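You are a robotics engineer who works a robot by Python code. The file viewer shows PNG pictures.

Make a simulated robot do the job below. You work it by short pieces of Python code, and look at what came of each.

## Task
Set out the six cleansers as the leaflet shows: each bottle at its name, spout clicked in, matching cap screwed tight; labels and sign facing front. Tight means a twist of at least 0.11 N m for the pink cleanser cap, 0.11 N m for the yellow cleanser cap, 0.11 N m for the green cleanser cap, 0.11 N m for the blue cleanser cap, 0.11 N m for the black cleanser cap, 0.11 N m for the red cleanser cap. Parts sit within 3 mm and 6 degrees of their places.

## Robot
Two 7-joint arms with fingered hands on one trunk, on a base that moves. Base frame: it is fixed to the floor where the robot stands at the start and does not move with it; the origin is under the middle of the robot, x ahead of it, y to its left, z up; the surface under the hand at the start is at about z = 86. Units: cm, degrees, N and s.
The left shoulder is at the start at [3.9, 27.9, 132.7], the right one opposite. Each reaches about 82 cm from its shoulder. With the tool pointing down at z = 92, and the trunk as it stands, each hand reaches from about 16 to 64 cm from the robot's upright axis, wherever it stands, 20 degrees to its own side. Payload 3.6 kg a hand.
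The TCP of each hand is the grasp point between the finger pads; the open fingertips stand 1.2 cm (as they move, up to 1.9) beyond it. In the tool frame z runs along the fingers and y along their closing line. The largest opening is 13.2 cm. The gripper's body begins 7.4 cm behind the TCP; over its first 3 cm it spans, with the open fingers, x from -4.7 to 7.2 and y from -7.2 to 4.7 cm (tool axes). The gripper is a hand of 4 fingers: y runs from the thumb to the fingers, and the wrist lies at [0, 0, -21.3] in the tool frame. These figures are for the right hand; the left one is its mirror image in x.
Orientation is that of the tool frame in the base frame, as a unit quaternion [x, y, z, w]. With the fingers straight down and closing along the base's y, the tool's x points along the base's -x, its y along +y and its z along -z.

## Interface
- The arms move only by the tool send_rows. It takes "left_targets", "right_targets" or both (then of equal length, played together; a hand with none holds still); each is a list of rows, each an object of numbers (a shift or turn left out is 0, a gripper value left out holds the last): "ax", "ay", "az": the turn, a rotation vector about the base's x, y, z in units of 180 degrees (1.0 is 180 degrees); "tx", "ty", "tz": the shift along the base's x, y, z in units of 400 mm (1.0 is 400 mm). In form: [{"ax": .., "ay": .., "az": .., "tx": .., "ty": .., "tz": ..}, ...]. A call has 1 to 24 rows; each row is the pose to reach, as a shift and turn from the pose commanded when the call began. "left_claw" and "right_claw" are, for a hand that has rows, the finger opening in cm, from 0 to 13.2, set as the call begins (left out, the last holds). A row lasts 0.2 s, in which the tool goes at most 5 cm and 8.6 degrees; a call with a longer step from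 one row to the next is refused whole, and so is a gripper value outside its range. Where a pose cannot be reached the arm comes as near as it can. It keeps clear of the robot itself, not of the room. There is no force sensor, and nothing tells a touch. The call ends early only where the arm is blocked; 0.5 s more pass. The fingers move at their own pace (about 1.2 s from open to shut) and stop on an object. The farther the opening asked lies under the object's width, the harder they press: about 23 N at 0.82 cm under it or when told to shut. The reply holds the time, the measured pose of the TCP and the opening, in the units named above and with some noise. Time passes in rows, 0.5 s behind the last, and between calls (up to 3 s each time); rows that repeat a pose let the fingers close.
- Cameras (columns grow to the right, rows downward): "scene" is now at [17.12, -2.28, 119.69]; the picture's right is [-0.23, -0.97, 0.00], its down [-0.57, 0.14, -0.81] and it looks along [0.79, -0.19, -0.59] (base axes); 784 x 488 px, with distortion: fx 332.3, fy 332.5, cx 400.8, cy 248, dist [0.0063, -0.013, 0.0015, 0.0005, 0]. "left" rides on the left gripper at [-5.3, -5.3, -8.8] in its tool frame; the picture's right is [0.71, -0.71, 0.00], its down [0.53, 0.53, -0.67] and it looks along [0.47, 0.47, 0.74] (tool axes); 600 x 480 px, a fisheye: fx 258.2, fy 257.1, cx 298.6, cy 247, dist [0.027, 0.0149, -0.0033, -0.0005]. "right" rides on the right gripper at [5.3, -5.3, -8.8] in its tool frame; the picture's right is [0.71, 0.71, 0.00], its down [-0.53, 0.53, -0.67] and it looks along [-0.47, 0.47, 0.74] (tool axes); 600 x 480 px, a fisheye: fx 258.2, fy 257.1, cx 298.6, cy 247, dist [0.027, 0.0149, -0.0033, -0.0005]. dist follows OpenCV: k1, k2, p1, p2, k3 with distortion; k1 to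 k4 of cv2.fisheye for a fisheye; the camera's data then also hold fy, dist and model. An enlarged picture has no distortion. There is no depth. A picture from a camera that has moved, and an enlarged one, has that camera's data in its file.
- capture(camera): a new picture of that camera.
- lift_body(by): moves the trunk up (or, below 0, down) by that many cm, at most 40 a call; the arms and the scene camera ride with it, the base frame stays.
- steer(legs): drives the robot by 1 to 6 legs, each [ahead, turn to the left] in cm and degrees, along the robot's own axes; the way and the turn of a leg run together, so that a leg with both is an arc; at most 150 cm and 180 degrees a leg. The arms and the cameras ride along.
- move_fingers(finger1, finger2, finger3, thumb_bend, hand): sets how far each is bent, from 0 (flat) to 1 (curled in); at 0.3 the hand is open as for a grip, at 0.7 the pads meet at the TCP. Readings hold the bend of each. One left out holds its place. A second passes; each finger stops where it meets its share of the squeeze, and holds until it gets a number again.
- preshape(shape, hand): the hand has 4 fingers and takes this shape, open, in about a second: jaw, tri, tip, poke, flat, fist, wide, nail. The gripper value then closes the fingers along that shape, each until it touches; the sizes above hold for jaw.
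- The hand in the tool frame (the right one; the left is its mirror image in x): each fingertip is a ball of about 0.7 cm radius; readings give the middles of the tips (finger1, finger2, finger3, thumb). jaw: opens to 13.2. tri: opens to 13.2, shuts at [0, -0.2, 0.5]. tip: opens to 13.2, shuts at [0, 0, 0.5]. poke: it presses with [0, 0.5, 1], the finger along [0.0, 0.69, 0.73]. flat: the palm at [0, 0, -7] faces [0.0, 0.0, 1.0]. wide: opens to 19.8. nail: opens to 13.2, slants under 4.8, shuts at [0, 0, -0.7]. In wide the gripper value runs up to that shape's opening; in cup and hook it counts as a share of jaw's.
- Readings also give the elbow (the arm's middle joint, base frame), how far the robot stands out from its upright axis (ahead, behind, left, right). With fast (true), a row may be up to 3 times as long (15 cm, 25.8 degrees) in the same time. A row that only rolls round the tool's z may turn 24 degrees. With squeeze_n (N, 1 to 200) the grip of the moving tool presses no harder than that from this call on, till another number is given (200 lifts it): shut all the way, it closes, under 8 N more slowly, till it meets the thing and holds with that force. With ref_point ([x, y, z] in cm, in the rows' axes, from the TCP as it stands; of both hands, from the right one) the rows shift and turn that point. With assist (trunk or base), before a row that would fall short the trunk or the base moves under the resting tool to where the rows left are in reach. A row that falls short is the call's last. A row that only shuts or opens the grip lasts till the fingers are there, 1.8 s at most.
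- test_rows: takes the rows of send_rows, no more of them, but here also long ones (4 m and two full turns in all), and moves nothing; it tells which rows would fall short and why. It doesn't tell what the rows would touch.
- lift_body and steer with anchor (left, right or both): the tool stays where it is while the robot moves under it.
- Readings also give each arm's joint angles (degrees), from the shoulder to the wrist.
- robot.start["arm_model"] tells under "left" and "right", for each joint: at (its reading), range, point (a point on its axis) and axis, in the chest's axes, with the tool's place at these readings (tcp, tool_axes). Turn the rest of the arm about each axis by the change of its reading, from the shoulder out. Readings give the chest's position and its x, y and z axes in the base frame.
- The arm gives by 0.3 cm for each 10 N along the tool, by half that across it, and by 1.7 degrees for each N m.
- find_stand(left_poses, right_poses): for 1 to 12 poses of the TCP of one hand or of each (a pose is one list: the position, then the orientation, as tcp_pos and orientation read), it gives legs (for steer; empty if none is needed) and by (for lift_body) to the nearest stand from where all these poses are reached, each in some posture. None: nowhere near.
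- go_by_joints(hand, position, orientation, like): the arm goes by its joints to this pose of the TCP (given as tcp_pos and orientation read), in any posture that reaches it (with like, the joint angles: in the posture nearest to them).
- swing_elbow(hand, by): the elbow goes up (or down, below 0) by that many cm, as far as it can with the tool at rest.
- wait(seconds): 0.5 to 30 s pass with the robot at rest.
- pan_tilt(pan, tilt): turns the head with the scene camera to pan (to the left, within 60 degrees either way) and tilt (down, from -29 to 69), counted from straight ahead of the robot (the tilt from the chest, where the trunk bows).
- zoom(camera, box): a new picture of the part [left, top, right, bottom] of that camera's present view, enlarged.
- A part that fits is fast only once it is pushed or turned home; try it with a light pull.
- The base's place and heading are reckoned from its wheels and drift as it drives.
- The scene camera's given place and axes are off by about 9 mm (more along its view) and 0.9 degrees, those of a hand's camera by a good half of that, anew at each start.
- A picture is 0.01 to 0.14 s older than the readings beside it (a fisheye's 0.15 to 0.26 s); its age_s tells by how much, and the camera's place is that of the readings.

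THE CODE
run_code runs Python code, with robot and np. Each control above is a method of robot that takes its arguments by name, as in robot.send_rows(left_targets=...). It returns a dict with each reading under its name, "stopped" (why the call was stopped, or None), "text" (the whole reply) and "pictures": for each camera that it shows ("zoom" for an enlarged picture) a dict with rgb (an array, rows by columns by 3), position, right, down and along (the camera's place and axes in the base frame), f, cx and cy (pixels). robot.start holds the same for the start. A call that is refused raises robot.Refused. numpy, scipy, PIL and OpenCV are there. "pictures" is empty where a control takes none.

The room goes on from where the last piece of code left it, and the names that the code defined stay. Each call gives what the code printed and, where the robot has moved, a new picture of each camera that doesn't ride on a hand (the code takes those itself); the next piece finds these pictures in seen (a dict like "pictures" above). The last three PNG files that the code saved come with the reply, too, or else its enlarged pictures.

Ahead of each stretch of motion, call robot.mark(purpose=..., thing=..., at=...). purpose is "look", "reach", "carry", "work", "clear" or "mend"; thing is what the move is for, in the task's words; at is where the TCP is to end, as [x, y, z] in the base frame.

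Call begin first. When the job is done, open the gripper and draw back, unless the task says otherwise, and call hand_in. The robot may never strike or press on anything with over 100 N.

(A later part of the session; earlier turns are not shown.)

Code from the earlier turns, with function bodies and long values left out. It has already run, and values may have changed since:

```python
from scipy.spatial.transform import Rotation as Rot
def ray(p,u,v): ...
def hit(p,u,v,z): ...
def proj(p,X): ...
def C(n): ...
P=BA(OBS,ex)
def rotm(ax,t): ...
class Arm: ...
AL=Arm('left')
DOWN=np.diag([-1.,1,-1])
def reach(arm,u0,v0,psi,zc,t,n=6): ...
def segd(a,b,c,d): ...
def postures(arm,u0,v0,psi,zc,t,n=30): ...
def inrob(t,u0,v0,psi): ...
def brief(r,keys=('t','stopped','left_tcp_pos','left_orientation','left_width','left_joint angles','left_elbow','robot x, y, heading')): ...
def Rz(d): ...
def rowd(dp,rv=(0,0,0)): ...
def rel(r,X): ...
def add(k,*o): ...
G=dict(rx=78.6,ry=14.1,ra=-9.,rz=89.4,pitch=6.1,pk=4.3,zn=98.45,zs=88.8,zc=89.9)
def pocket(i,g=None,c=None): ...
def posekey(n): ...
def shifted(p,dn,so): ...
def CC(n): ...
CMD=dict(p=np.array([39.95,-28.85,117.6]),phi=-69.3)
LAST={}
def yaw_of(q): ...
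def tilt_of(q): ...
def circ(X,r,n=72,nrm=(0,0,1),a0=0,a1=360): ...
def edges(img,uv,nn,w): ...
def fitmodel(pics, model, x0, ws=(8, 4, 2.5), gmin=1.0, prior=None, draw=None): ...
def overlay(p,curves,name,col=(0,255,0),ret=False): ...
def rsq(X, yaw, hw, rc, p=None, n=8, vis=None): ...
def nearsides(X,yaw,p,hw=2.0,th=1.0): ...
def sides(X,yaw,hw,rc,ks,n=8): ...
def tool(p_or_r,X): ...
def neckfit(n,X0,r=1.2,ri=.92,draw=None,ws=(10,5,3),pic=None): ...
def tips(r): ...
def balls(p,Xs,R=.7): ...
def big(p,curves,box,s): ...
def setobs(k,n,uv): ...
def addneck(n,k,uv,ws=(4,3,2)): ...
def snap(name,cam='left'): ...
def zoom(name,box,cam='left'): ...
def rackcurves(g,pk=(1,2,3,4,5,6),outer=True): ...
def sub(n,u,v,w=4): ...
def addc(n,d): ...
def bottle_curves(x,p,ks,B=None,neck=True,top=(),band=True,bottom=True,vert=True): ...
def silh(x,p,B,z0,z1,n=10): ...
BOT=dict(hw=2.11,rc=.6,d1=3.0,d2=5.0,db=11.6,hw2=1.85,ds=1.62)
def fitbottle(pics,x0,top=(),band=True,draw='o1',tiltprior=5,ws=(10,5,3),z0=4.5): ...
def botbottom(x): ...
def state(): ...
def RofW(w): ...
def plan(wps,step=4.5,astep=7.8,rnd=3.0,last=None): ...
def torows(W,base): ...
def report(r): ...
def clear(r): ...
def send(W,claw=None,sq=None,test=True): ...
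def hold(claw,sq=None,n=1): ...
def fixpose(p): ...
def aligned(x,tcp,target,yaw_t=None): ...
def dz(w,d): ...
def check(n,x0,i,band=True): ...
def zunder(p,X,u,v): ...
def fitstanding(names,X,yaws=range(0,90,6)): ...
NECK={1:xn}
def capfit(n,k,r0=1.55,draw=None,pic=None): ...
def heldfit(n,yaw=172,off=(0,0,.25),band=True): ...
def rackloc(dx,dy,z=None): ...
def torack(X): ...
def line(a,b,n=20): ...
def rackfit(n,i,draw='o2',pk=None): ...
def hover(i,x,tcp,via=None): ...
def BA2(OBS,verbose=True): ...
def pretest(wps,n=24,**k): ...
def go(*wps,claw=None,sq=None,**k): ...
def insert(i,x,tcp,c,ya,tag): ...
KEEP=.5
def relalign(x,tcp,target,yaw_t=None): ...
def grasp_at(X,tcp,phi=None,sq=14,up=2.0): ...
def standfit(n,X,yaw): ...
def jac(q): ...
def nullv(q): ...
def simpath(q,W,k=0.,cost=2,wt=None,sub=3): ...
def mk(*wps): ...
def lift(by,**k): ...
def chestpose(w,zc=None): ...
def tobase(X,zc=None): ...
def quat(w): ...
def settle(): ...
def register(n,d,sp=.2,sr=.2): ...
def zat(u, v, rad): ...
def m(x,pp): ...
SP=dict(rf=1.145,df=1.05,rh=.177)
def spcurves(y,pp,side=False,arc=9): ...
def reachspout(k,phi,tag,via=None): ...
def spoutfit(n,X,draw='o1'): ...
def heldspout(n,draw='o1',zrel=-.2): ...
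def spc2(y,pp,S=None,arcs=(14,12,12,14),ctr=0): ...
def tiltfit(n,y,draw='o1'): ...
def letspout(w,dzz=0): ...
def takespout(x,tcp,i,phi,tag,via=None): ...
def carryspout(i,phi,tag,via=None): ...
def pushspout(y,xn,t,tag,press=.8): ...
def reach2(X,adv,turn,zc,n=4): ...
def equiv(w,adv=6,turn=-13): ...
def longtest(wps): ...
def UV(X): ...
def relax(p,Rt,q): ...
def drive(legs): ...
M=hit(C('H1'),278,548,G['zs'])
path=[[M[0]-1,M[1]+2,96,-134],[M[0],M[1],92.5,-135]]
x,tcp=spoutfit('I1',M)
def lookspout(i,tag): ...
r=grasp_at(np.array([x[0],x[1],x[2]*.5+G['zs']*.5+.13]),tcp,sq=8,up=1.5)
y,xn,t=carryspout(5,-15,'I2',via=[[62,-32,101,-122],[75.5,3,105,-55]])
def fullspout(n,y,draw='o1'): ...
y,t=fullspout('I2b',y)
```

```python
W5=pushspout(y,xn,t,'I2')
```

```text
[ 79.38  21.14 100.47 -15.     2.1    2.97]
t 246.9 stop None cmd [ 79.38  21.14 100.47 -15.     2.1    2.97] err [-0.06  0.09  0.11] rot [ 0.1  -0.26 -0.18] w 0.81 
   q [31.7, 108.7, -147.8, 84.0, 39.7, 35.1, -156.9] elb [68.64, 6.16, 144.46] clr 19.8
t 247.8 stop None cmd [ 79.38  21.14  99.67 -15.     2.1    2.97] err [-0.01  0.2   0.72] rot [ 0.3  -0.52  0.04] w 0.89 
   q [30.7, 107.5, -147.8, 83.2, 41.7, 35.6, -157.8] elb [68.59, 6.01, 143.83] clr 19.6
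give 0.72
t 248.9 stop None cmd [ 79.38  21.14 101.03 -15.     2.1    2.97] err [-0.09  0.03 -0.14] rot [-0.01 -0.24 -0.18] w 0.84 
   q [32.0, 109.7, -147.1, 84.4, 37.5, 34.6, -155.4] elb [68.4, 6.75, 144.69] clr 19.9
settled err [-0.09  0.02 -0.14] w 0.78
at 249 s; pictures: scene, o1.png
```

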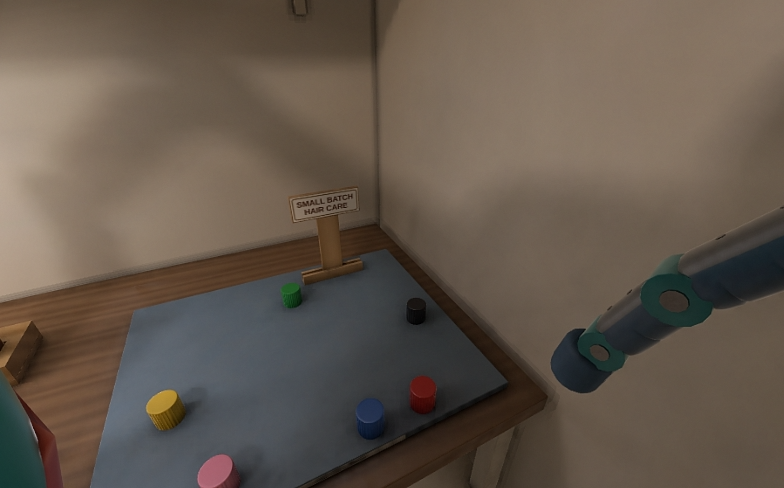

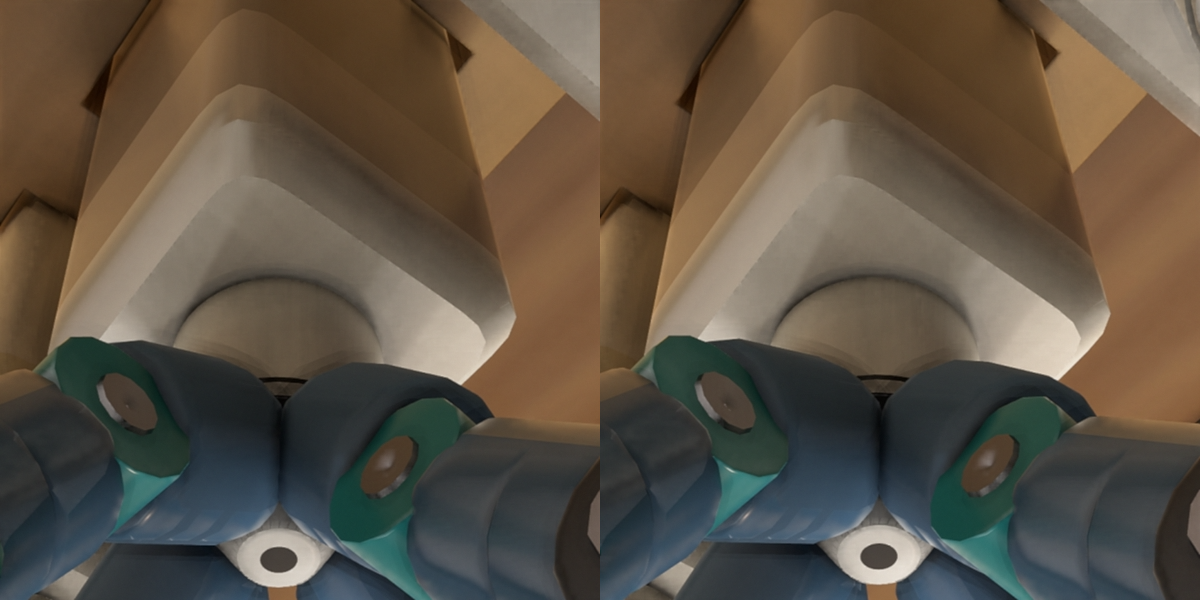

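```python
letspout(W5)
def toolray(n,u,v):
    p=C(n);o,d=ray(p,u,v);return p['Rt'].T@(o-p['tcp']),p['Rt'].T@d
def onplane(n,u,v,ax,val):
    o,d=toolray(n,u,v);return o+d*(val-o[ax])/d[ax]
for n,pts in dict(q1=dict(dist=(155,378),mid=(10,448)),q5b=dict(dist=(86,328))).items():
    for k,uv in pts.items(): print(n,k,onplane(n,*uv,1,-.75))
for uv in[(133,338),(100,360),(165,343),(200,346),(240,365),(260,400)]: print(uv,onplane('q1',*uv,1,-.4))
p=C('H4');X=hit(p,675,271,G['zc']);sc=np.linalg.norm(X-p['position'])/p['f']
p=C('t4');X=P['yellow'];print(fitmodel([p],lambda x,pp:[circ([x[0],x[1],G['zc']],x[2])],[X[0],X[1],1.6],ws=(14,6,3),draw='o1'))
p=C('y6');Xg=hit(p,680,186,G['zc']);d=Xg-p['position'];print('green',Xg,'r',(737-624)/2*np.linalg.norm(d)/p['f']);fw=np.r_[d[:2],0]/np.linalg.norm(d[:2])
oo,dd=ray(p,680,305);t_=((Xg-fw*1.62-oo)@fw)/(dd@fw);print('cap height',G['zc']-(oo+dd*t_)[2])
```

```text
t 250.2 stop None cmd [ 79.38  21.14 100.43 -15.     2.1    2.97] err [-0.1  -0.06  0.08] rot [ 0.2  -0.38 -0.19] w 0.78 
   q [31.3, 108.6, -147.2, 84.1, 39.7, 34.8, -156.9] elb [68.69, 6.15, 144.5] clr 19.7
t 251.5 stop None cmd [ 79.38  21.14 100.43 -15.     2.1    2.97] err [-0.04  0.12 -0.15] rot [-0.01 -0.24 -0.06] w 3.32 
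   q [31.2, 108.3, -147.2, 84.0, 40.1, 34.9, -157.1] elb [68.64, 6.3, 143.8] clr 19.6
q1 dist [-2.97 -0.75 -0.68]
q1 mid [-4.15 -0.75 -3.21]
q5b dist [-3.98 -0.75 -0.73]
(133, 338) [-3.27 -0.4   0.39]
(100, 360) [-3.58 -0.4  -0.56]
(165, 343) [-2.8  -0.4   0.84]
(200, 346) [-2.23 -0.4   1.47]
(240, 365) [-1.43 -0.4   1.85]
(260, 400) [-0.95 -0.4   1.33]
(array([55.9 , -5.93,  1.59]), 0.71)
green [ 68.67 -25.76  90.27] r 1.6398483117990585
cap height 3.0657027306307896
at 252 s; pictures: scene, o1.png
```

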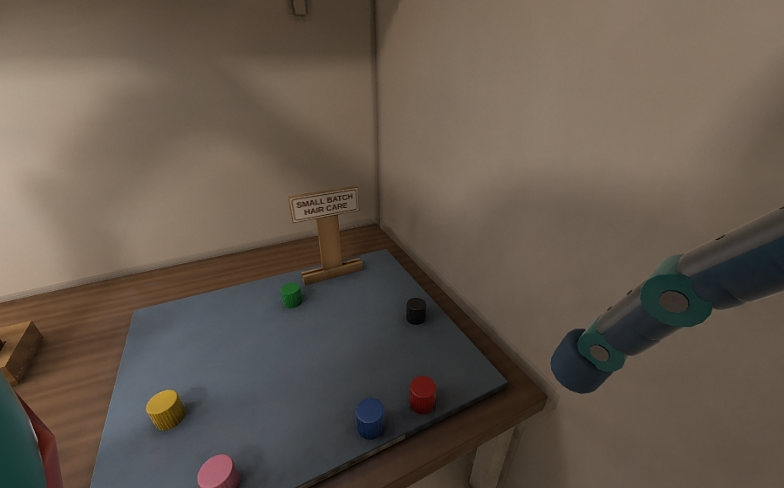

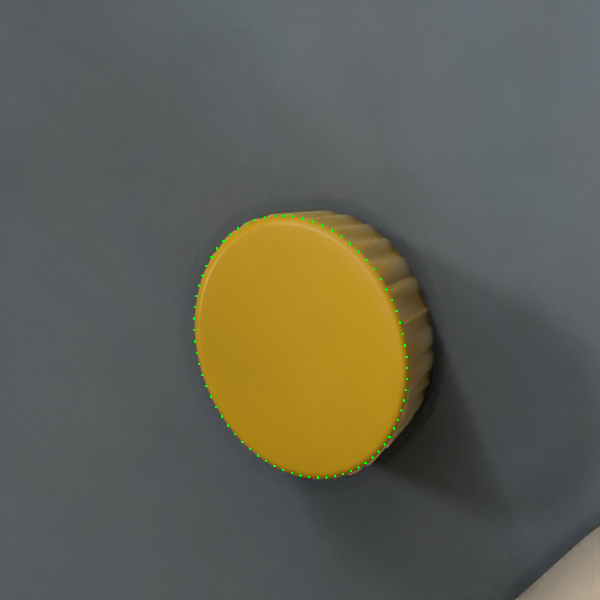

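```python
CAP=dict(r=1.59,ro=1.63,h=3.1)
def capstand(n,X,draw='o1'):
    p=C(n);best=None
    for dx,dy in[(0,0),(.25,0),(-.25,0),(0,.25),(0,-.25)]:
        x,i=fitmodel([p],lambda x,pp:[circ(x[:3],CAP['r'],80)],[X[0]+dx,X[1]+dy,G['zc']],ws=(12,6,3),prior=[9,9,.02],gmin=.4)
        if best is None or i>best[1]: best=(x,i)
    x,i=best;overlay(p,[circ(x,CAP['r'],80)],draw);print('cap',x,i,'d',x-p['tcp']);return x,p['tcp']
def reachcap(k,name,phi,tag,via=None,frac=.45):
    M=P[k];robot.mark(purpose='reach',thing=name+' cap',at=[float(M[0]),float(M[1]),89.7]);c=CMD['p'];f=CMD['phi'];d=phi-f
    path=[[c[0],c[1],105,f+d*.03]]+([[78,14,105.5,f+d*.25]] if c[1]>22 else [])+(via or [[75,1,104.5,f+d*frac]])+[[M[0]+1,M[1]+1.5,97,phi-d*.06],[M[0],M[1],94,phi]]
    t=pretest(path+[[M[0],M[1],89.5,phi]]);print(t);assert t[0].startswith('every'),t
    go(*path,claw=5.2);settle();zoom(tag,[240,125,360,245]);x,tcp=capstand(tag,M);print(pretest([[*x[:2],89.5,phi]]));return x,tcp
x,tcp=reachcap('redcap','red',126,'J1',frac=.3)
```

```text
('left hand would fall short: row 14, 15, 16, 17, 18, 19, 20, 21, 22 (row 14: joint 1, 2 at its end (1 is at the shoulder); short by 1.8 cm and 3.0 degrees; another posture of the arm reaches the last pose; with assist the robot looks for a place from which the rows are in reach)', 22)
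Traceback (most recent call last):
  File "code122", line 14, in <module>
    x,tcp=reachcap('redcap','red',126,'J1',frac=.3)
          ~~~~~~~~^^^^^^^^^^^^^^^^^^^^^^^^^^^^^^^^^
  File "code122", line 12, in reachcap
    t=pretest(path+[[M[0],M[1],89.5,phi]]);print(t);assert t[0].startswith('every'),t
                                                           ~~~~~~~~~~~~~~~^^^^^^^^^
AssertionError: ('left hand would fall short: row 14, 15, 16, 17, 18, 19, 20, 21, 22 (row 14: joint 1, 2 at its end (1 is at the shoulder); short by 1.8 cm and 3.0 degrees; another posture of the arm reaches the last pose; with assist the robot looks for a place from which the rows are in reach)', 22)
at 252 s; pictures: scene
```

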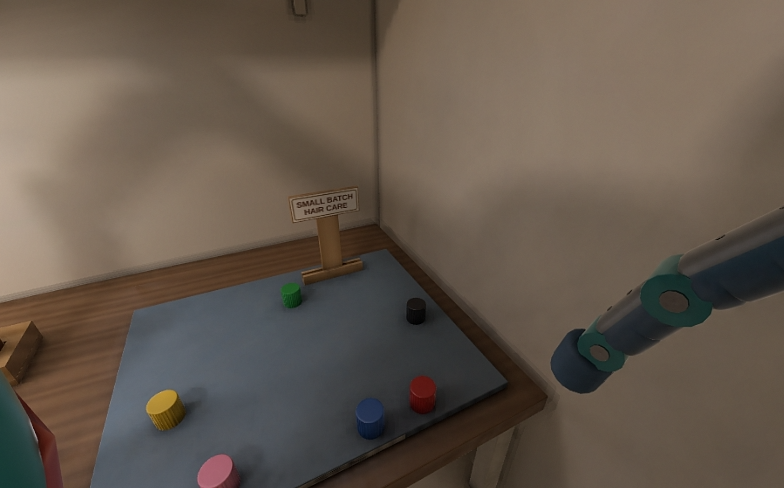

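```python
M=P['redcap'];c=CMD['p'];f=CMD['phi'];ZC=136.5
def chestpose(w,zc=None):
    x_,y_,h_=LAST['r']['robot x, y, heading'];A=Rz(h_+.3).as_matrix();o=np.array(LAST['r']['chest position'])
    return A.T@(np.array(w[:3])-o),A.T@(RofW(np.r_[w,np.zeros(6-len(w))]).as_matrix()@DOWN)
def cappath(M,phi,via):
    c=CMD['p'];f=CMD['phi'];d=phi-f
    return [[c[0],c[1],104.5,f+d*.03]]+[[v[0],v[1],v[2],f+d*v[3]] for v in via]+[[M[0]+1,M[1]+1.5,96.5,phi-d*.06],[M[0],M[1],94,phi]]
for phi in(126,81,36):
  for via in([[77.5,8,104.5,.15],[73,0,96,.3]],[[77.5,8,104.5,.05],[72,-8,96,.1]],[[77.5,8,104.5,.3],[66,-4,96,.55]],[[77.5,6,104.5,.0],[66,-14,100,.0]]):
    path=cappath(M,phi,via);t=pretest(path+[[M[0],M[1],89.5,phi]]);W=np.r_[[state()],plan(path)]
    print(phi,via,t[0][:90],t[1],simpath(LAST['r']['left_joint angles'],W,.015).round())
```

```text
126 [[77.5, 8, 104.5, 0.15], [73, 0, 96, 0.3]] every row is in reach 22 [-66. 147.  39. 112.  77. -23.  26.]
126 [[77.5, 8, 104.5, 0.05], [72, -8, 96, 0.1]] every row is in reach 27 [  21.   38.  -39.  108. -137.   98.  166.]
126 [[77.5, 8, 104.5, 0.3], [66, -4, 96, 0.55]] every row is in reach 22 [-66. 147.  39. 112.  77. -23.  26.]
126 [[77.5, 6, 104.5, 0.0], [66, -14, 100, 0.0]] left hand would fall short: row 9, 10, 11, 12, 13, 14, 15, 16, 17, 18, 19, 20, 21, 22, 23, 30 [-66. 147.  39. 112.  77. -23.  26.]
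81 [[77.5, 8, 104.5, 0.15], [73, 0, 96, 0.3]] every row is in reach 20 [-66. 147.  39. 112.  77. -23. -19.]
81 [[77.5, 8, 104.5, 0.05], [72, -8, 96, 0.1]] every row is in reach 22 [  23.   41.  -43.  108. -134.   95.  125.]
81 [[77.5, 8, 104.5, 0.3], [66, -4, 96, 0.55]] every row is in reach 20 [-66. 147.  39. 112.  77. -23. -19.]
81 [[77.5, 6, 104.5, 0.0], [66, -14, 100, 0.0]] left hand would fall short: row 11, 12, 13, 14, 15, 16, 17, 18, 19, 20, 21, 22, 23, 24 (ro 25 [-66. 147.  39. 112.  77. -23. -19.]
36 [[77.5, 8, 104.5, 0.15], [73, 0, 96, 0.3]] every row is in reach 20 [  26.   44.  -47.  109. -131.   92.   82.]
36 [[77.5, 8, 104.5, 0.05], [72, -8, 96, 0.1]] every row is in reach 20 [  26.   44.  -47.  109. -131.   91.   83.]
36 [[77.5, 8, 104.5, 0.3], [66, -4, 96, 0.55]] every row is in reach 20 [-66. 147.  39. 112.  77. -23. -64.]
36 [[77.5, 6, 104.5, 0.0], [66, -14, 100, 0.0]] left hand would fall short: row 11, 12, 13, 14, 15, 16, 17, 18, 19, 20 (row 11: joint 1, 2 20 [-66. 147.  39. 112.  77. -23. -64.]
at 252 s; pictures: scene
```

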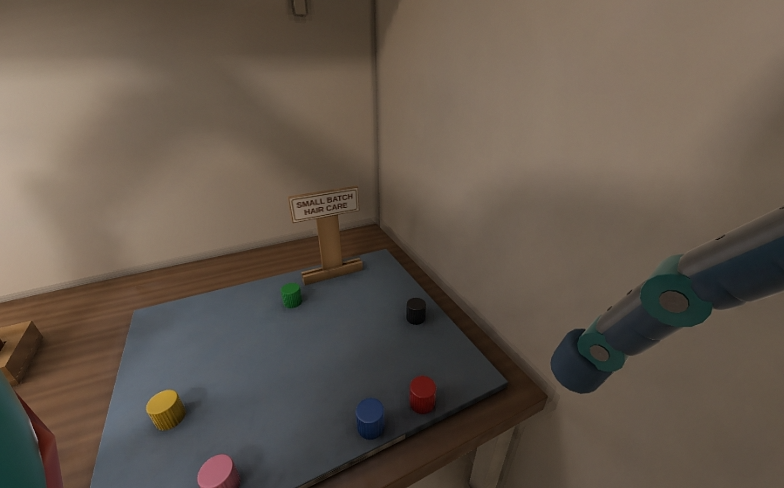

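```python
def simclear(path,k=.015):
    W=np.r_[[state()],plan(path)];q=np.array(LAST['r']['left_joint angles']);out=[];h_=LAST['r']['robot x, y, heading'][2];o=np.array(LAST['r']['chest position']);a=P['leafTR']
    for i in range(len(W)-1):
        q=simpath(q,W[i:i+2],k);pts=Rz(h_+.3).apply(AL.fk(q)[2])+o;out.append(min(segd(pts[3],pts[5],a,a+[5.9,42,0]),segd(pts[1],pts[3],a,a+[5.9,42,0])))
    return round(min(out),1),q.round(),pts[3]
for phi in(105,81):
  for via in([[77.5,8,104.5,.05],[72,-8,96,.15]],[[77.5,8,104.5,.08],[73,-4,96,.2]],[[77.5,8,104.5,.1],[74,-2,95,.22]]):
    path=cappath(M,phi,via);print(phi,via,pretest(path+[[M[0],M[1],89.5,phi]])[0][:60],len(plan(path)),simclear(path))
```

```text
105 [[77.5, 8, 104.5, 0.05], [72, -8, 96, 0.15]] every row is in reach 23 (np.float64(14.0), array([  21.,   38.,  -39.,  108., -137.,   97.,  146.]), array([ 57.22,  -9.27, 113.79]))
105 [[77.5, 8, 104.5, 0.08], [73, -4, 96, 0.2]] every row is in reach 22 (np.float64(14.8), array([  22.,   39.,  -41.,  108., -136.,   96.,  147.]), array([ 57.71,  -9.61, 114.35]))
105 [[77.5, 8, 104.5, 0.1], [74, -2, 95, 0.22]] every row is in reach 21 (np.float64(16.4), array([  24.,   42.,  -44.,  109., -134.,   94.,  149.]), array([ 58.47, -10.21, 115.33]))
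81 [[77.5, 8, 104.5, 0.05], [72, -8, 96, 0.15]] every row is in reach 21 (np.float64(15.3), array([  23.,   41.,  -43.,  108., -134.,   95.,  124.]), array([ 58.18,  -9.98, 114.94]))
81 [[77.5, 8, 104.5, 0.08], [73, -4, 96, 0.2]] every row is in reach 19 (np.float64(15.3), array([  23.,   41.,  -43.,  108., -134.,   95.,  125.]), array([ 58.26, -10.04, 115.05]))
81 [[77.5, 8, 104.5, 0.1], [74, -2, 95, 0.22]] every row is in reach 19 (np.float64(17.2), array([  26.,   43.,  -46.,  109., -132.,   92.,  127.]), array([ 59.02, -10.69, 116.1 ]))
at 252 s; pictures: scene
```

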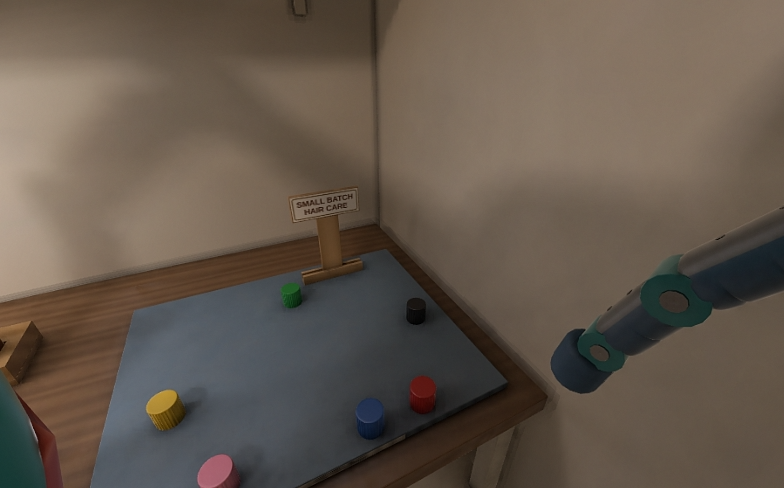

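```python
def reachcap(k,name,phi,tag,via):
    M=P[k];robot.mark(purpose='reach',thing=name+' cap',at=[float(M[0]),float(M[1]),89.7]);path=cappath(M,phi,via)
    t=pretest(path+[[M[0],M[1],89.5,phi]]);print(t);assert t[0].startswith('every'),t
    go(*path,claw=4.8);settle();zoom(tag,[240,125,360,245]);x,tcp=capstand(tag,M);print(pretest([[*x[:2],89.5,phi]]));return x,tcp
x,tcp=reachcap('redcap','red',105,'J1',[[77.5,8,104.5,.1],[74,-2,95,.22]]);print(UV(LAST['r']['right_elbow']))
```

```text
('every row is in reach', 22)
t 256.4 stop None cmd [ 39.91 -32.41  94.   105.     0.     0.  ] err [-0.04 -0.17 -0.11] rot [0.37 0.29 0.44] w 5.01 
   q [20.1, 37.3, -37.3, 108.2, -137.2, 98.2, 145.0] elb [56.9, -9.08, 113.48] clr 21.4
settled err [-0.01 -0.17 -0.09] w 5.01
cap [ 40.14 -32.33  90.33] 0.77 d [ 0.22  0.27 -3.63]
('every row is in reach', 3)
[  1.6  -25.43 161.09]
at 257 s; pictures: scene, J1.png, o1.png
```

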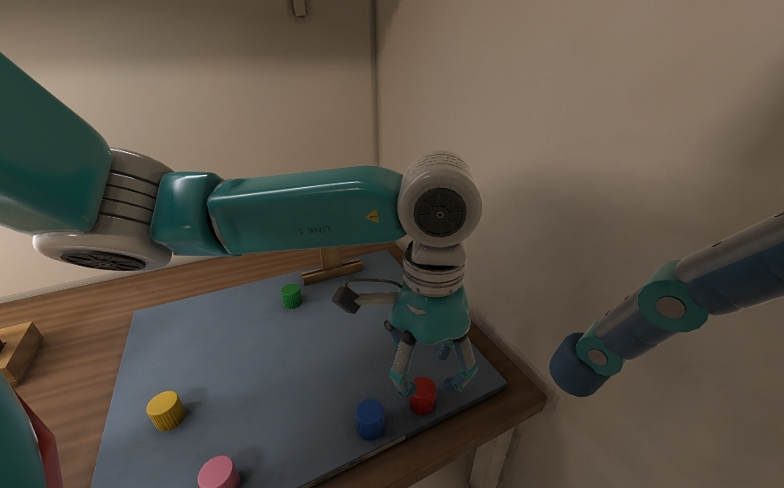

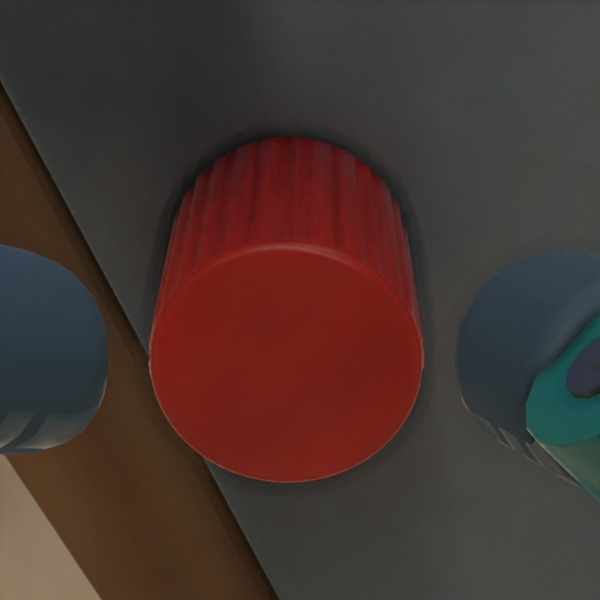

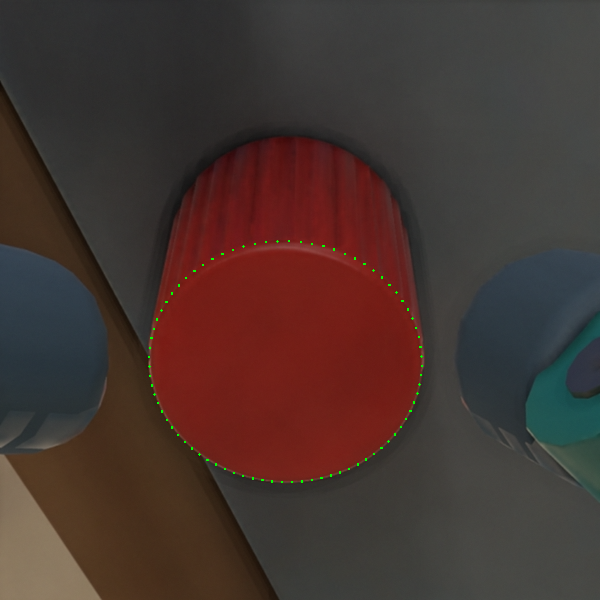

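```python
def capcurves(y,pp,K=None,arc=40,top=(0,360)):
    K=K or CAP;R=Rot.from_rotvec(np.radians([y[3],y[4],0])).as_matrix();b=np.degrees(np.arctan2(*(pp['position']-y[:3])[1::-1]))
    cs=[circ(np.zeros(3),K['r'],80),circ([0,0,-K['h']],K['ro'],24,a0=b-arc,a1=b+arc)]
    return [c@R.T+y[:3] for c in cs]
p=C('J1');s,i=fitmodel([p],lambda s,pp:capcurves(np.r_[s[0],s[1],x[2],0,0],pp,dict(r=s[2],ro=1.62,h=s[3]),arc=60),[x[0],x[1],1.59,3.1],ws=(8,4,2.5),gmin=.4,draw='o2');print(s,i)
CAP.update(ro=1.62,h=s[3])
r=grasp_at(x-[0,0,.6],tcp,sq=12,up=2.5);settle()
def heldcap(n,draw='o1',zrel=.6,tp=3):
    zoom(n,[235,165,365,305]);p=C(n);best=None
    for dx,dy in[(0,0),(.2,0),(-.2,0),(0,.2),(0,-.2)]:
        y,i=fitmodel([p],lambda y,pp:capcurves(y,pp,arc=22),np.r_[p['tcp']+[dx,dy,zrel],0,0],ws=(16,8,4,2.5),gmin=.4,prior=[9,9,9,tp,tp])
        if best is None or i>best[1]: best=(y,i)
    y,i=best;overlay(p,capcurves(y,p,arc=22),draw);print('held cap',y,i,'rel',y[:3]-p['tcp']);return y,p['tcp']
y,tcp=heldcap('J2')
```

```text
[ 40.14 -32.33   1.59   3.  ] 0.87
t 257.8 stop None cmd [ 40.14 -32.23  89.75 105.     0.     0.  ] err [ 0.1   0.08 -0.13] rot [0.28 0.36 0.27] w 5.01 
   q [18.0, 36.0, -39.6, 102.2, -140.5, 91.5, 142.2] elb [56.04, -8.23, 112.84] clr 20.8
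t 259.7 stop None cmd [ 40.14 -32.23  89.75 105.     0.     0.  ] err [ 0.1   0.08 -0.11] rot [0.37 0.29 0.27] w 2.84 
   q [18.0, 36.1, -39.6, 102.3, -140.5, 91.6, 142.3] elb [56.04, -8.23, 112.84] clr 20.8
[[-2.07, 0.01, 0.48], [0.0, 1.97, 0.49], [1.98, 0.04, 0.48], [-0.01, -1.9, 0.46]]
settled err [ 0.09  0.08 -0.1 ] w 2.84
held cap [ 40.2  -32.15  90.43   0.29   0.15] 0.89 rel [0.02 0.11 0.75]
at 260 s; pictures: scene, o2.png, J2.png, o1.png
```

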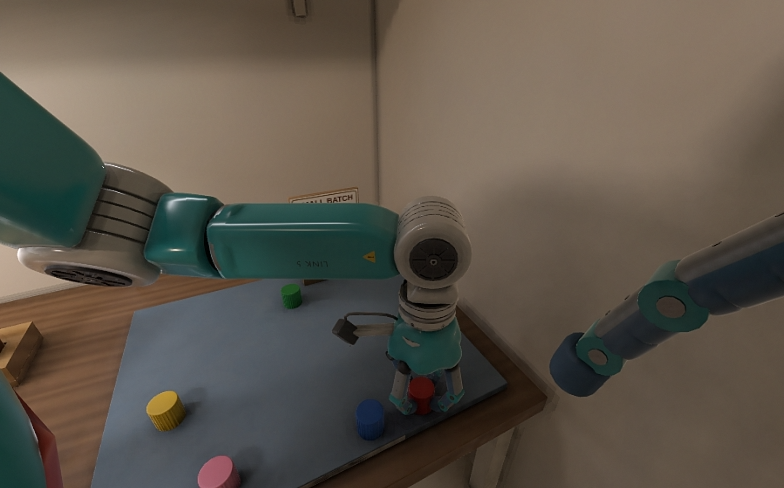

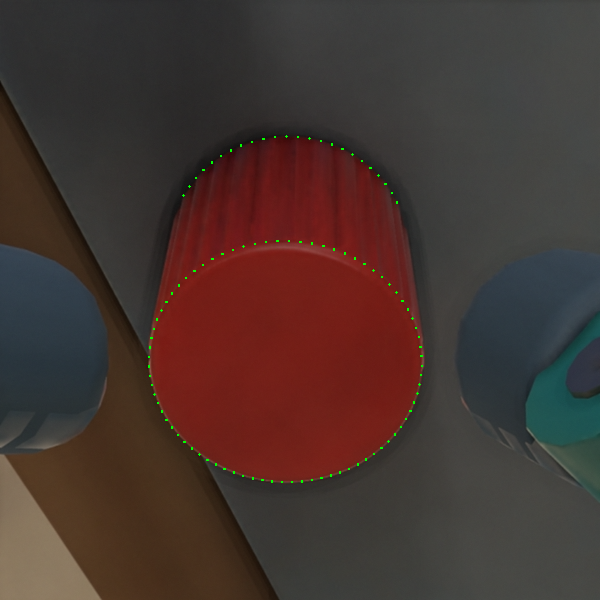

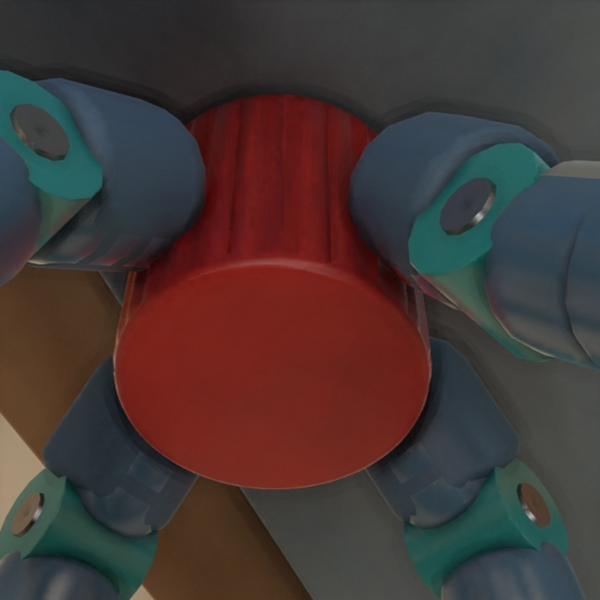

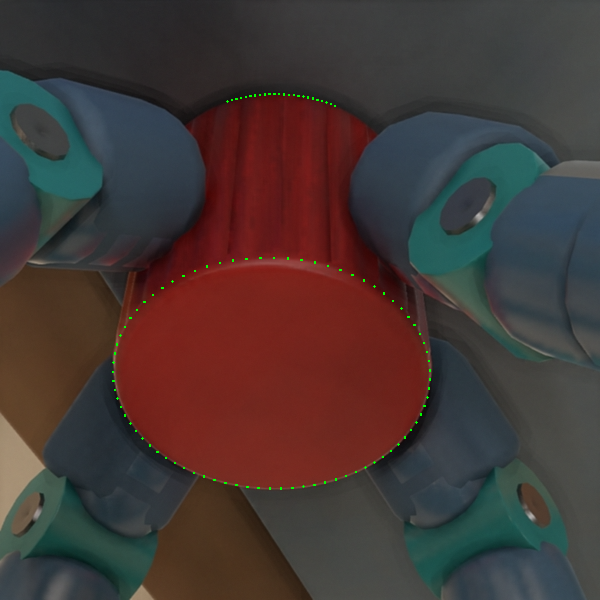

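```python
import inspect
print(state(), LAST['r']['left_joints'] if 'left_joints' in LAST['r'] else LAST['r'].keys())
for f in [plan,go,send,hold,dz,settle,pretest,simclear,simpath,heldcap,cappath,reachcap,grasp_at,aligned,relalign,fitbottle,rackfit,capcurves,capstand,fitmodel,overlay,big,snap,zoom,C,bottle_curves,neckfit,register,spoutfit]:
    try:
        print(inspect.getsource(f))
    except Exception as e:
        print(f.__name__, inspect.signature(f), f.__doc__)
print(CAP,BOT,NECK,G)
```

```text
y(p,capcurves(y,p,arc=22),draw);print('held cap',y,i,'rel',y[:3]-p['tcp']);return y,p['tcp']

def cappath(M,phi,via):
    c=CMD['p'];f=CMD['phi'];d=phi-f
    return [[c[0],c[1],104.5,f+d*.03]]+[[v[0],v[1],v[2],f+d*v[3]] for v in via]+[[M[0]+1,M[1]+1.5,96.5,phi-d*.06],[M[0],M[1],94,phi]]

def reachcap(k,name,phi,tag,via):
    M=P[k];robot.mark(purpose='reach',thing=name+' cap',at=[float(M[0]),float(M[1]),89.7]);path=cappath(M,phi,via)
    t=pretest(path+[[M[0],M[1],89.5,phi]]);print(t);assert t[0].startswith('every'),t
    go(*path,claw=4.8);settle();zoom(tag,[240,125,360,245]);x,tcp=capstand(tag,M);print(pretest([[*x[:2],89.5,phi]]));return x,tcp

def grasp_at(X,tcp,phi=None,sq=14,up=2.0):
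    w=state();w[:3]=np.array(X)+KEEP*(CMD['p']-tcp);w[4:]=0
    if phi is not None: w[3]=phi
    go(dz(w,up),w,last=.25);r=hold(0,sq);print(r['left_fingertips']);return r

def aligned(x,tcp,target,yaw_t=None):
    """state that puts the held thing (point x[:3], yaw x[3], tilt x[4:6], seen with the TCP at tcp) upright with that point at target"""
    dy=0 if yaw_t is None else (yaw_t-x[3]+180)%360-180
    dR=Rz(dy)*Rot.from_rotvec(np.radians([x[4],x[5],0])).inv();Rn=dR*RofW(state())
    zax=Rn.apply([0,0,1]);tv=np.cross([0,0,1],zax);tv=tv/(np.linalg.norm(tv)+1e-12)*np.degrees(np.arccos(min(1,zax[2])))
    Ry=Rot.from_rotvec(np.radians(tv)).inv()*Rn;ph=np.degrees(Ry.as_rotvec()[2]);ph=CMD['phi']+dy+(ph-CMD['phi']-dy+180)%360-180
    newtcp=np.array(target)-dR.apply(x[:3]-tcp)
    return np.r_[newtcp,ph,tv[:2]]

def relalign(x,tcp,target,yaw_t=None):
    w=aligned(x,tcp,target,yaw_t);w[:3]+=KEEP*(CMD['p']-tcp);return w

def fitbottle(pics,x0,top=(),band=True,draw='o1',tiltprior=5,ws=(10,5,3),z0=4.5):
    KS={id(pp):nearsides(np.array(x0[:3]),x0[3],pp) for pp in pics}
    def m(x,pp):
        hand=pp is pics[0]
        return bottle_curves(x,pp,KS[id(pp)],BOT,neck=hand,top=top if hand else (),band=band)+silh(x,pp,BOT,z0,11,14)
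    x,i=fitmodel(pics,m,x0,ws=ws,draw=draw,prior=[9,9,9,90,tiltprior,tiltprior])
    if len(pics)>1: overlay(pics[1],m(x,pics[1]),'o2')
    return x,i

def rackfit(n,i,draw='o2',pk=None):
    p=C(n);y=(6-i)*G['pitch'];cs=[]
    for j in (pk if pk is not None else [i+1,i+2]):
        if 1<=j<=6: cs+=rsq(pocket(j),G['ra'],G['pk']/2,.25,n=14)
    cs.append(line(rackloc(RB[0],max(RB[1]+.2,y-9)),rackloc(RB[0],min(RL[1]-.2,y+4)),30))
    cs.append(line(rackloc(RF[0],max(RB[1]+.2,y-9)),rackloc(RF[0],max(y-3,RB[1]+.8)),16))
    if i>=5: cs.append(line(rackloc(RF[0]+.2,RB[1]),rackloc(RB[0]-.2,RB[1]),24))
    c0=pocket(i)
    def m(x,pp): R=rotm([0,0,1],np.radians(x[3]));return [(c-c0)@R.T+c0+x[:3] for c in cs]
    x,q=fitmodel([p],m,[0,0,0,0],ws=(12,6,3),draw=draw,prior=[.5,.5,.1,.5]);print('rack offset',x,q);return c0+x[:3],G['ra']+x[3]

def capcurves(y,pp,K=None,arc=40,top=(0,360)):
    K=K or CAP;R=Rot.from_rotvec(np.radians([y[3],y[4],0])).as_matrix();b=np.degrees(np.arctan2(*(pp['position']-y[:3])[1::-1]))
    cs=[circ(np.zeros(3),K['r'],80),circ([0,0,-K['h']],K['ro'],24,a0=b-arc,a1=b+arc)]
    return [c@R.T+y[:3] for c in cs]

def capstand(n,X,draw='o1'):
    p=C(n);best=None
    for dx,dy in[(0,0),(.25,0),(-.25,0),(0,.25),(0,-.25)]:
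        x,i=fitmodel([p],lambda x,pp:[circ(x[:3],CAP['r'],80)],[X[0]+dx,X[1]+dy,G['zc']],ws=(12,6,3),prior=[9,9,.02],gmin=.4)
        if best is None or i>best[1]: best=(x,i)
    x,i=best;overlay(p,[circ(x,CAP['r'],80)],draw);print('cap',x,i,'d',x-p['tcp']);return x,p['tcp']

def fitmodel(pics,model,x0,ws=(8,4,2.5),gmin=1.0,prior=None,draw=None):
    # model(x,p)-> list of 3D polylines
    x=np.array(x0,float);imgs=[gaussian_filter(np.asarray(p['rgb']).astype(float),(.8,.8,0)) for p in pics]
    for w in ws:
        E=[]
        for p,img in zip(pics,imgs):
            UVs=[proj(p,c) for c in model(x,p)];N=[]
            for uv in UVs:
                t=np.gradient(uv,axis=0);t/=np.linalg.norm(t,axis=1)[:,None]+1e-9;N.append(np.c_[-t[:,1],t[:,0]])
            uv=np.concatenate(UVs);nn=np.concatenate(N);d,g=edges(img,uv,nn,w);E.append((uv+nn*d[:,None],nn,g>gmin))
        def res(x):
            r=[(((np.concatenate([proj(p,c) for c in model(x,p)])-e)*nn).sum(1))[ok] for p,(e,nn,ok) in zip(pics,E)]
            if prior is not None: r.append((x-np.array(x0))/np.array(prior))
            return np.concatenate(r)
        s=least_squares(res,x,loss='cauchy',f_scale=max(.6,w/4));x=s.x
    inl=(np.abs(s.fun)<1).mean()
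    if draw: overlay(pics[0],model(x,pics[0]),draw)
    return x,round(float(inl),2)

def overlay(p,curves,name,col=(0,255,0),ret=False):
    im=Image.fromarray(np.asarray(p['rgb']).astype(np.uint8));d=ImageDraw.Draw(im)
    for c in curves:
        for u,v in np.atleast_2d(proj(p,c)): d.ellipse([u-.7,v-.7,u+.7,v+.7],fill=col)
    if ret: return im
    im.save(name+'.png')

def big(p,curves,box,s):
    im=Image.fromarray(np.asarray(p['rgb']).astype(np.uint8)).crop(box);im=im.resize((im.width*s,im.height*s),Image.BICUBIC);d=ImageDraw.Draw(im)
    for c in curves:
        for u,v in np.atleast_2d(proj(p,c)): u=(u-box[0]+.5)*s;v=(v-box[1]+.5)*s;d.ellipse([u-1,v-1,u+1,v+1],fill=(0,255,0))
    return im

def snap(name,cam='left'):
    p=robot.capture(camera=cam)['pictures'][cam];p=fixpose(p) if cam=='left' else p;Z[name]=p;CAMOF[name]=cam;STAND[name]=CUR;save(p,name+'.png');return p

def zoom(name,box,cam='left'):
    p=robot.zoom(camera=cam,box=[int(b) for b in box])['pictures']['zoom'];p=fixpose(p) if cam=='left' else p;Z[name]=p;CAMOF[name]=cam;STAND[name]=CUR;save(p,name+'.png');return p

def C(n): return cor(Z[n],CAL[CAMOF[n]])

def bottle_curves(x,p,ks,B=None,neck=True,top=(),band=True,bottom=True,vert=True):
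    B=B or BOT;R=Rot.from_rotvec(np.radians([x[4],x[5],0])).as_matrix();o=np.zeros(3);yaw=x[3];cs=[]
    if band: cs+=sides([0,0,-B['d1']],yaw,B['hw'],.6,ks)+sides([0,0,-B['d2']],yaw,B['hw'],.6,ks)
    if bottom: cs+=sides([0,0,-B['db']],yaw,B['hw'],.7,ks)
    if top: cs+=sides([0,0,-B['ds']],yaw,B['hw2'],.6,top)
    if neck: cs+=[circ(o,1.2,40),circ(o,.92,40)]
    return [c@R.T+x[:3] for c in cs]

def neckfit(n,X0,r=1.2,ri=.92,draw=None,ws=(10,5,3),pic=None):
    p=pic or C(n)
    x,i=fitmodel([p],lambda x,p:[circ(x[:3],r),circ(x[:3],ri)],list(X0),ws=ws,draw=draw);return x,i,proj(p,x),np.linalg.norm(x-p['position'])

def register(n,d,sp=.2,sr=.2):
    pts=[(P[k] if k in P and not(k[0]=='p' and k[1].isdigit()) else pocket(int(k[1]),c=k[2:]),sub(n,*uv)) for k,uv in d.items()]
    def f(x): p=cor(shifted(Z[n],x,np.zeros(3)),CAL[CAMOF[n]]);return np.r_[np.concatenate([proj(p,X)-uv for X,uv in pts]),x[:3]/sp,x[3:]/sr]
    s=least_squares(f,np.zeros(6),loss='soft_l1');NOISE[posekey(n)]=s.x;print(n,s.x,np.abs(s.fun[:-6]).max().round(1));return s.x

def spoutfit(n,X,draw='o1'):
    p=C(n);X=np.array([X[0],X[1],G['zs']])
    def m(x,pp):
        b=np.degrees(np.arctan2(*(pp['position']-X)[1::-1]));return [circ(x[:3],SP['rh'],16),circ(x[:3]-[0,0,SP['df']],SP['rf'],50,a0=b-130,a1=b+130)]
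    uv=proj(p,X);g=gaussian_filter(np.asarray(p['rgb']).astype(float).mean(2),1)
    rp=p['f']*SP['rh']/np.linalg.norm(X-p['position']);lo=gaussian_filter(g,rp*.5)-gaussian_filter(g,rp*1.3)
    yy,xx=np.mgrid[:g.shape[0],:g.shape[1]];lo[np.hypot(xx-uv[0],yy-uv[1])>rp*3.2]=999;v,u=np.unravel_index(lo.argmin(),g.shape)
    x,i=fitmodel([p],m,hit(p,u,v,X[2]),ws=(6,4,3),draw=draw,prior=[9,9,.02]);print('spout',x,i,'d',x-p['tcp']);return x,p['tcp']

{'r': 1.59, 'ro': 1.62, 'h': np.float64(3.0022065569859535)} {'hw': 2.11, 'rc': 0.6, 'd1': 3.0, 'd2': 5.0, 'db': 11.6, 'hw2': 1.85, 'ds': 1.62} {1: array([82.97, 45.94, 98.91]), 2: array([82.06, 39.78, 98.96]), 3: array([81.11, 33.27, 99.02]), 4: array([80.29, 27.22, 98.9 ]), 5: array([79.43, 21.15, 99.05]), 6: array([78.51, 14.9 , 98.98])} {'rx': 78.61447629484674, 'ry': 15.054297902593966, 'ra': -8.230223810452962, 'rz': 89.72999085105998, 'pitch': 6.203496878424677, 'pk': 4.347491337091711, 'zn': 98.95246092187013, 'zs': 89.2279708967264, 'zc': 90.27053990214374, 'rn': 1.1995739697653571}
at 260 s; pictures: none, as the robot has not moved
```

```python
print(state(), list(LAST['r'].keys()))
print(KEEP)
```

```text
[ 40.14 -32.23  89.75 105.     0.     0.  ] ['stopped', 'text', 't', 'left_tcp_pos', 'left_orientation', 'left_width', 'left_shape', 'left_bend', 'left_fingertips', 'left_joint angles', 'left_elbow', 'right_tcp_pos', 'right_orientation', 'right_width', 'right_shape', 'right_bend', 'right_fingertips', 'right_joint angles', 'right_elbow', 'trunk travel left (down, up)', 'robot x, y, heading', 'stands out', 'chest position', 'chest axes', 'head pan, tilt', 'pictures']
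0.5
at 260 s; pictures: none, as the robot has not moved
```

```python
snap('K0');zoom('K1',[240,125,360,245]);print(LAST['r']['text'])
```

```text
t: 260.2
left_tcp_pos: [40.23, -32.15, 89.65]
left_orientation: [0.795, -0.607, -0.004, 0.0]
left_width: 2.84
left_shape: jaw
left_bend: [0.62, 0.62, 0.63, 0.61]
left_fingertips: [[-2.07, 0.01, 0.48], [0.0, 1.97, 0.49], [1.98, 0.04, 0.48], [-0.01, -1.9, 0.46]]
left_joint angles: [18.0, 36.0, -39.6, 102.3, -140.5, 91.6, 142.3]
left_elbow: [56.04, -8.23, 112.84]
right_tcp_pos: [15.41, -25.01, 116.63]
right_orientation: [0.66, 0.752, 0.0, -0.002]
right_width: 13.2
right_shape: jaw
right_bend: [0.3, 0.3, 0.3, 0.3]
right_fingertips: [[7.17, -0.02, 0.47], [-0.07, 7.21, 0.54], [-7.18, -0.03, 0.53], [-0.01, -7.31, 0.52]]
right_joint angles: [140.7, 13.3, -116.0, 115.9, 135.4, -33.8, 0.3]
right_elbow: [-2.4, -25.37, 161.09]
trunk travel left (down, up): [-64.2, 3.4]
robot x, y, heading: [10.46, 0.37, -82.7]
stands out: [41.4, 25.0, 52.2, 34.8]
chest position: [10.25, 0.11, 136.7]
chest axes: [[0.1275, -0.9918, -0.0009], [0.9918, 0.1275, -0.0001], [0.0002, -0.0009, 1.0]]
head pan, tilt: [48.0, 30.0]
at 260 s; pictures: K0.png, K1.png
```

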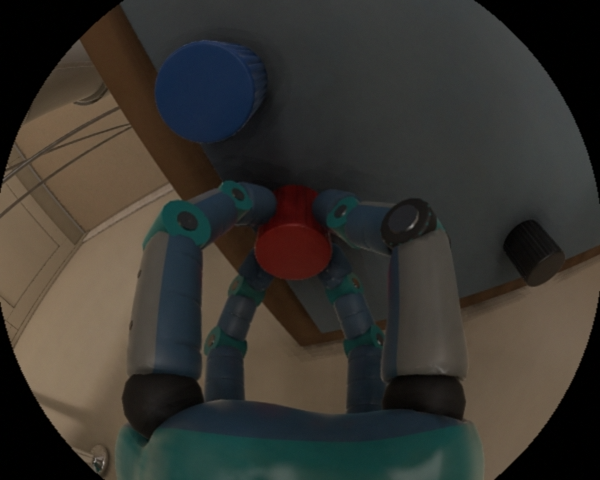

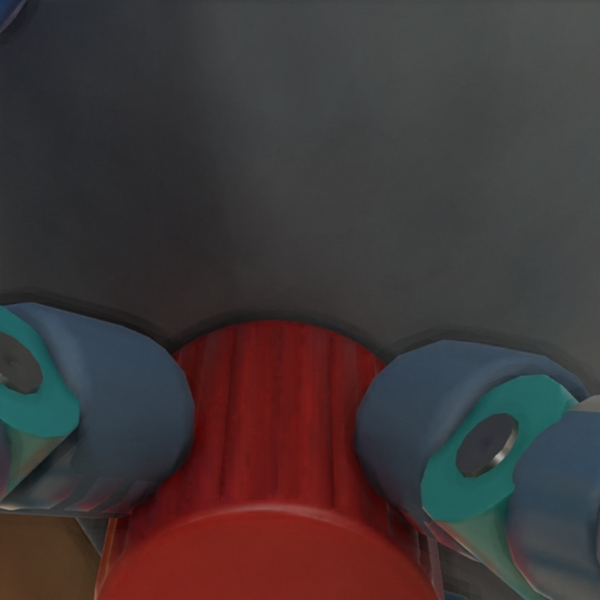

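```python
print(AL.rg)
N=NECK[6]
def carrypath(N,phi,via,zh=103.2):
    c=CMD['p'];f=CMD['phi'];d=phi-f
    return [[c[0],c[1],95,f+d*.04]]+[[v[0],v[1],v[2],f+d*v[3]] for v in via]+[[N[0],N[1],105.5,phi-d*.02],[N[0],N[1],zh,phi]]
for phi in (280,290,300):
  for via in ([[62,-17,101,.42],[76,-1,106,.75]],[[62,-17,98,.42],[75,-2,104,.75]],[[65,-15,97,.45],[76,2,105,.8]]):
    path=carrypath(N,phi,via);print(phi,via,simclear(path),pretest(path))
```

```text
[[ -66.  170.]
 [ -23.  147.]
 [-147.  147.]
 [   2.  144.]
 [-164.  164.]
 [-115.  115.]
 [-172.  172.]]
280 [[62, -17, 101, 0.42], [76, -1, 106, 0.75]] (np.float64(2.5), array([ -11.,   26.,   94.,   99., -164.,  115.,  172.]), array([ 53.52,  10.28, 110.57])) ('left hand would fall short: row 12, 13, 14, 15, 16, 17, 18, 19, 20, 21, 22, 23, 24 (row 12: joint 6, 7 at its end (1 is at the shoulder); short by 2.5 cm and 7.0 degrees; another posture of the arm reaches the last pose; with assist the robot looks for a place from which the rows are in reach)', 25)
280 [[62, -17, 98, 0.42], [75, -2, 104, 0.75]] (np.float64(2.5), array([ -11.,   26.,   94.,   99., -164.,  115.,  172.]), array([ 53.52,  10.28, 110.57])) ('left hand would fall short: row 13, 14, 15, 16, 17, 18, 19, 20, 21, 22, 23, 24 (row 13: joint 6, 7 at its end (1 is at the shoulder); short by 3.3 cm and 10.0 degrees; another posture of the arm reaches the last pose; with assist the robot looks for a place from which the rows are in reach)', 25)
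280 [[65, -15, 97, 0.45], [76, 2, 105, 0.8]] (np.float64(2.5), array([ -11.,   26.,   94.,   99., -164.,  115.,  172.]), array([ 53.52,  10.28, 110.57])) ('left hand would fall short: row 14, 15, 16, 17, 18, 19, 20, 21, 22, 23, 24 (row 14: joint 6, 7 at its end (1 is at the shoulder); short by 2.7 cm and 8.0 degrees; another posture of the arm reaches the last pose; with assist the robot looks for a place from which the rows are in reach)', 25)
290 [[62, -17, 101, 0.42], [76, -1, 106, 0.75]] (np.float64(2.8), array([  -7.,   25.,   96.,  101., -164.,  115.,  172.]), array([ 53.74,   8.48, 110.22])) ('left hand would fall short: row 10, 11, 12, 13, 14, 15, 16, 17, 18, 19, 20, 21, 22, 23 (row 10: joint 6, 7 at its end (1 is at the shoulder); short by 1.7 cm and 5.0 degrees; another posture of the arm reaches the last pose; with assist the robot looks for a place from which the rows are in reach)', 26)
290 [[62, -17, 98, 0.42], [75, -2, 104, 0.75]] (np.float64(2.8), array([  -7.,   25.,   96.,  101., -164.,  115.,  172.]), array([ 53.74,   8.48, 110.22])) ('left hand would fall short: row 12, 13, 14, 15, 16, 17, 18, 19, 20, 21, 22, 23 (row 12: joint 6, 7 at its end (1 is at the shoulder); short by 1.7 cm and 5.0 degrees; another posture of the arm reaches the last pose; with assist the robot looks for a place from which the rows are in reach)', 26)
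290 [[65, -15, 97, 0.45], [76, 2, 105, 0.8]] (np.float64(2.8), array([  -7.,   25.,   96.,  101., -164.,  115.,  172.]), array([ 53.74,   8.48, 110.22])) ('left hand would fall short: row 13, 14, 15, 16, 17, 18, 19, 20, 21, 22, 23 (row 13: joint 6, 7 at its end (1 is at the shoulder); short by 0.9 cm and 3.0 degrees; another posture of the arm reaches the last pose; with assist the robot looks for a place from which the rows are in reach)', 26)
300 [[62, -17, 101, 0.42], [76, -1, 106, 0.75]] (np.float64(3.9), array([  -4.,   25.,   99.,  103., -164.,  115.,  172.]), array([ 53.86,   6.55, 109.9 ])) ('left hand would fall short: row 9, 10, 11, 12, 13, 14, 15, 16, 17, 18, 19, 20, 21 (row 9: joint 6, 7 at its end (1 is at the shoulder); short by 0.6 cm and 2.0 degrees; another posture of the arm reaches the last pose; with assist the robot looks for a place from which the rows are in reach)', 27)
300 [[62, -17, 98, 0.42], [75, -2, 104, 0.75]] (np.float64(3.9), array([  -4.,   25.,   99.,  103., -164.,  115.,  172.]), array([ 53.86,   6.55, 109.9 ])) ('left hand would fall short: row 12, 13, 14, 15, 16, 17, 18, 19, 20, 21 (row 12: joint 6, 7 at its end (1 is at the shoulder); short by 2.5 cm and 8.0 degrees; another posture of the arm reaches the last pose; with assist the robot looks for a place from which the rows are in reach)', 27)
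300 [[65, -15, 97, 0.45], [76, 2, 105, 0.8]] (np.float64(3.9), array([  -4.,   25.,   99.,  103., -164.,  115.,  172.]), array([ 53.86,   6.55, 109.9 ])) ('left hand would fall short: row 13, 14, 15, 16, 17, 18, 19, 20, 21 (row 13: joint 6, 7 at its end (1 is at the shoulder); short by 4.3 cm and 13.0 degrees; another posture of the arm reaches the last pose; with assist the robot looks for a place from which the rows are in reach)', 27)
at 260 s; pictures: scene
```

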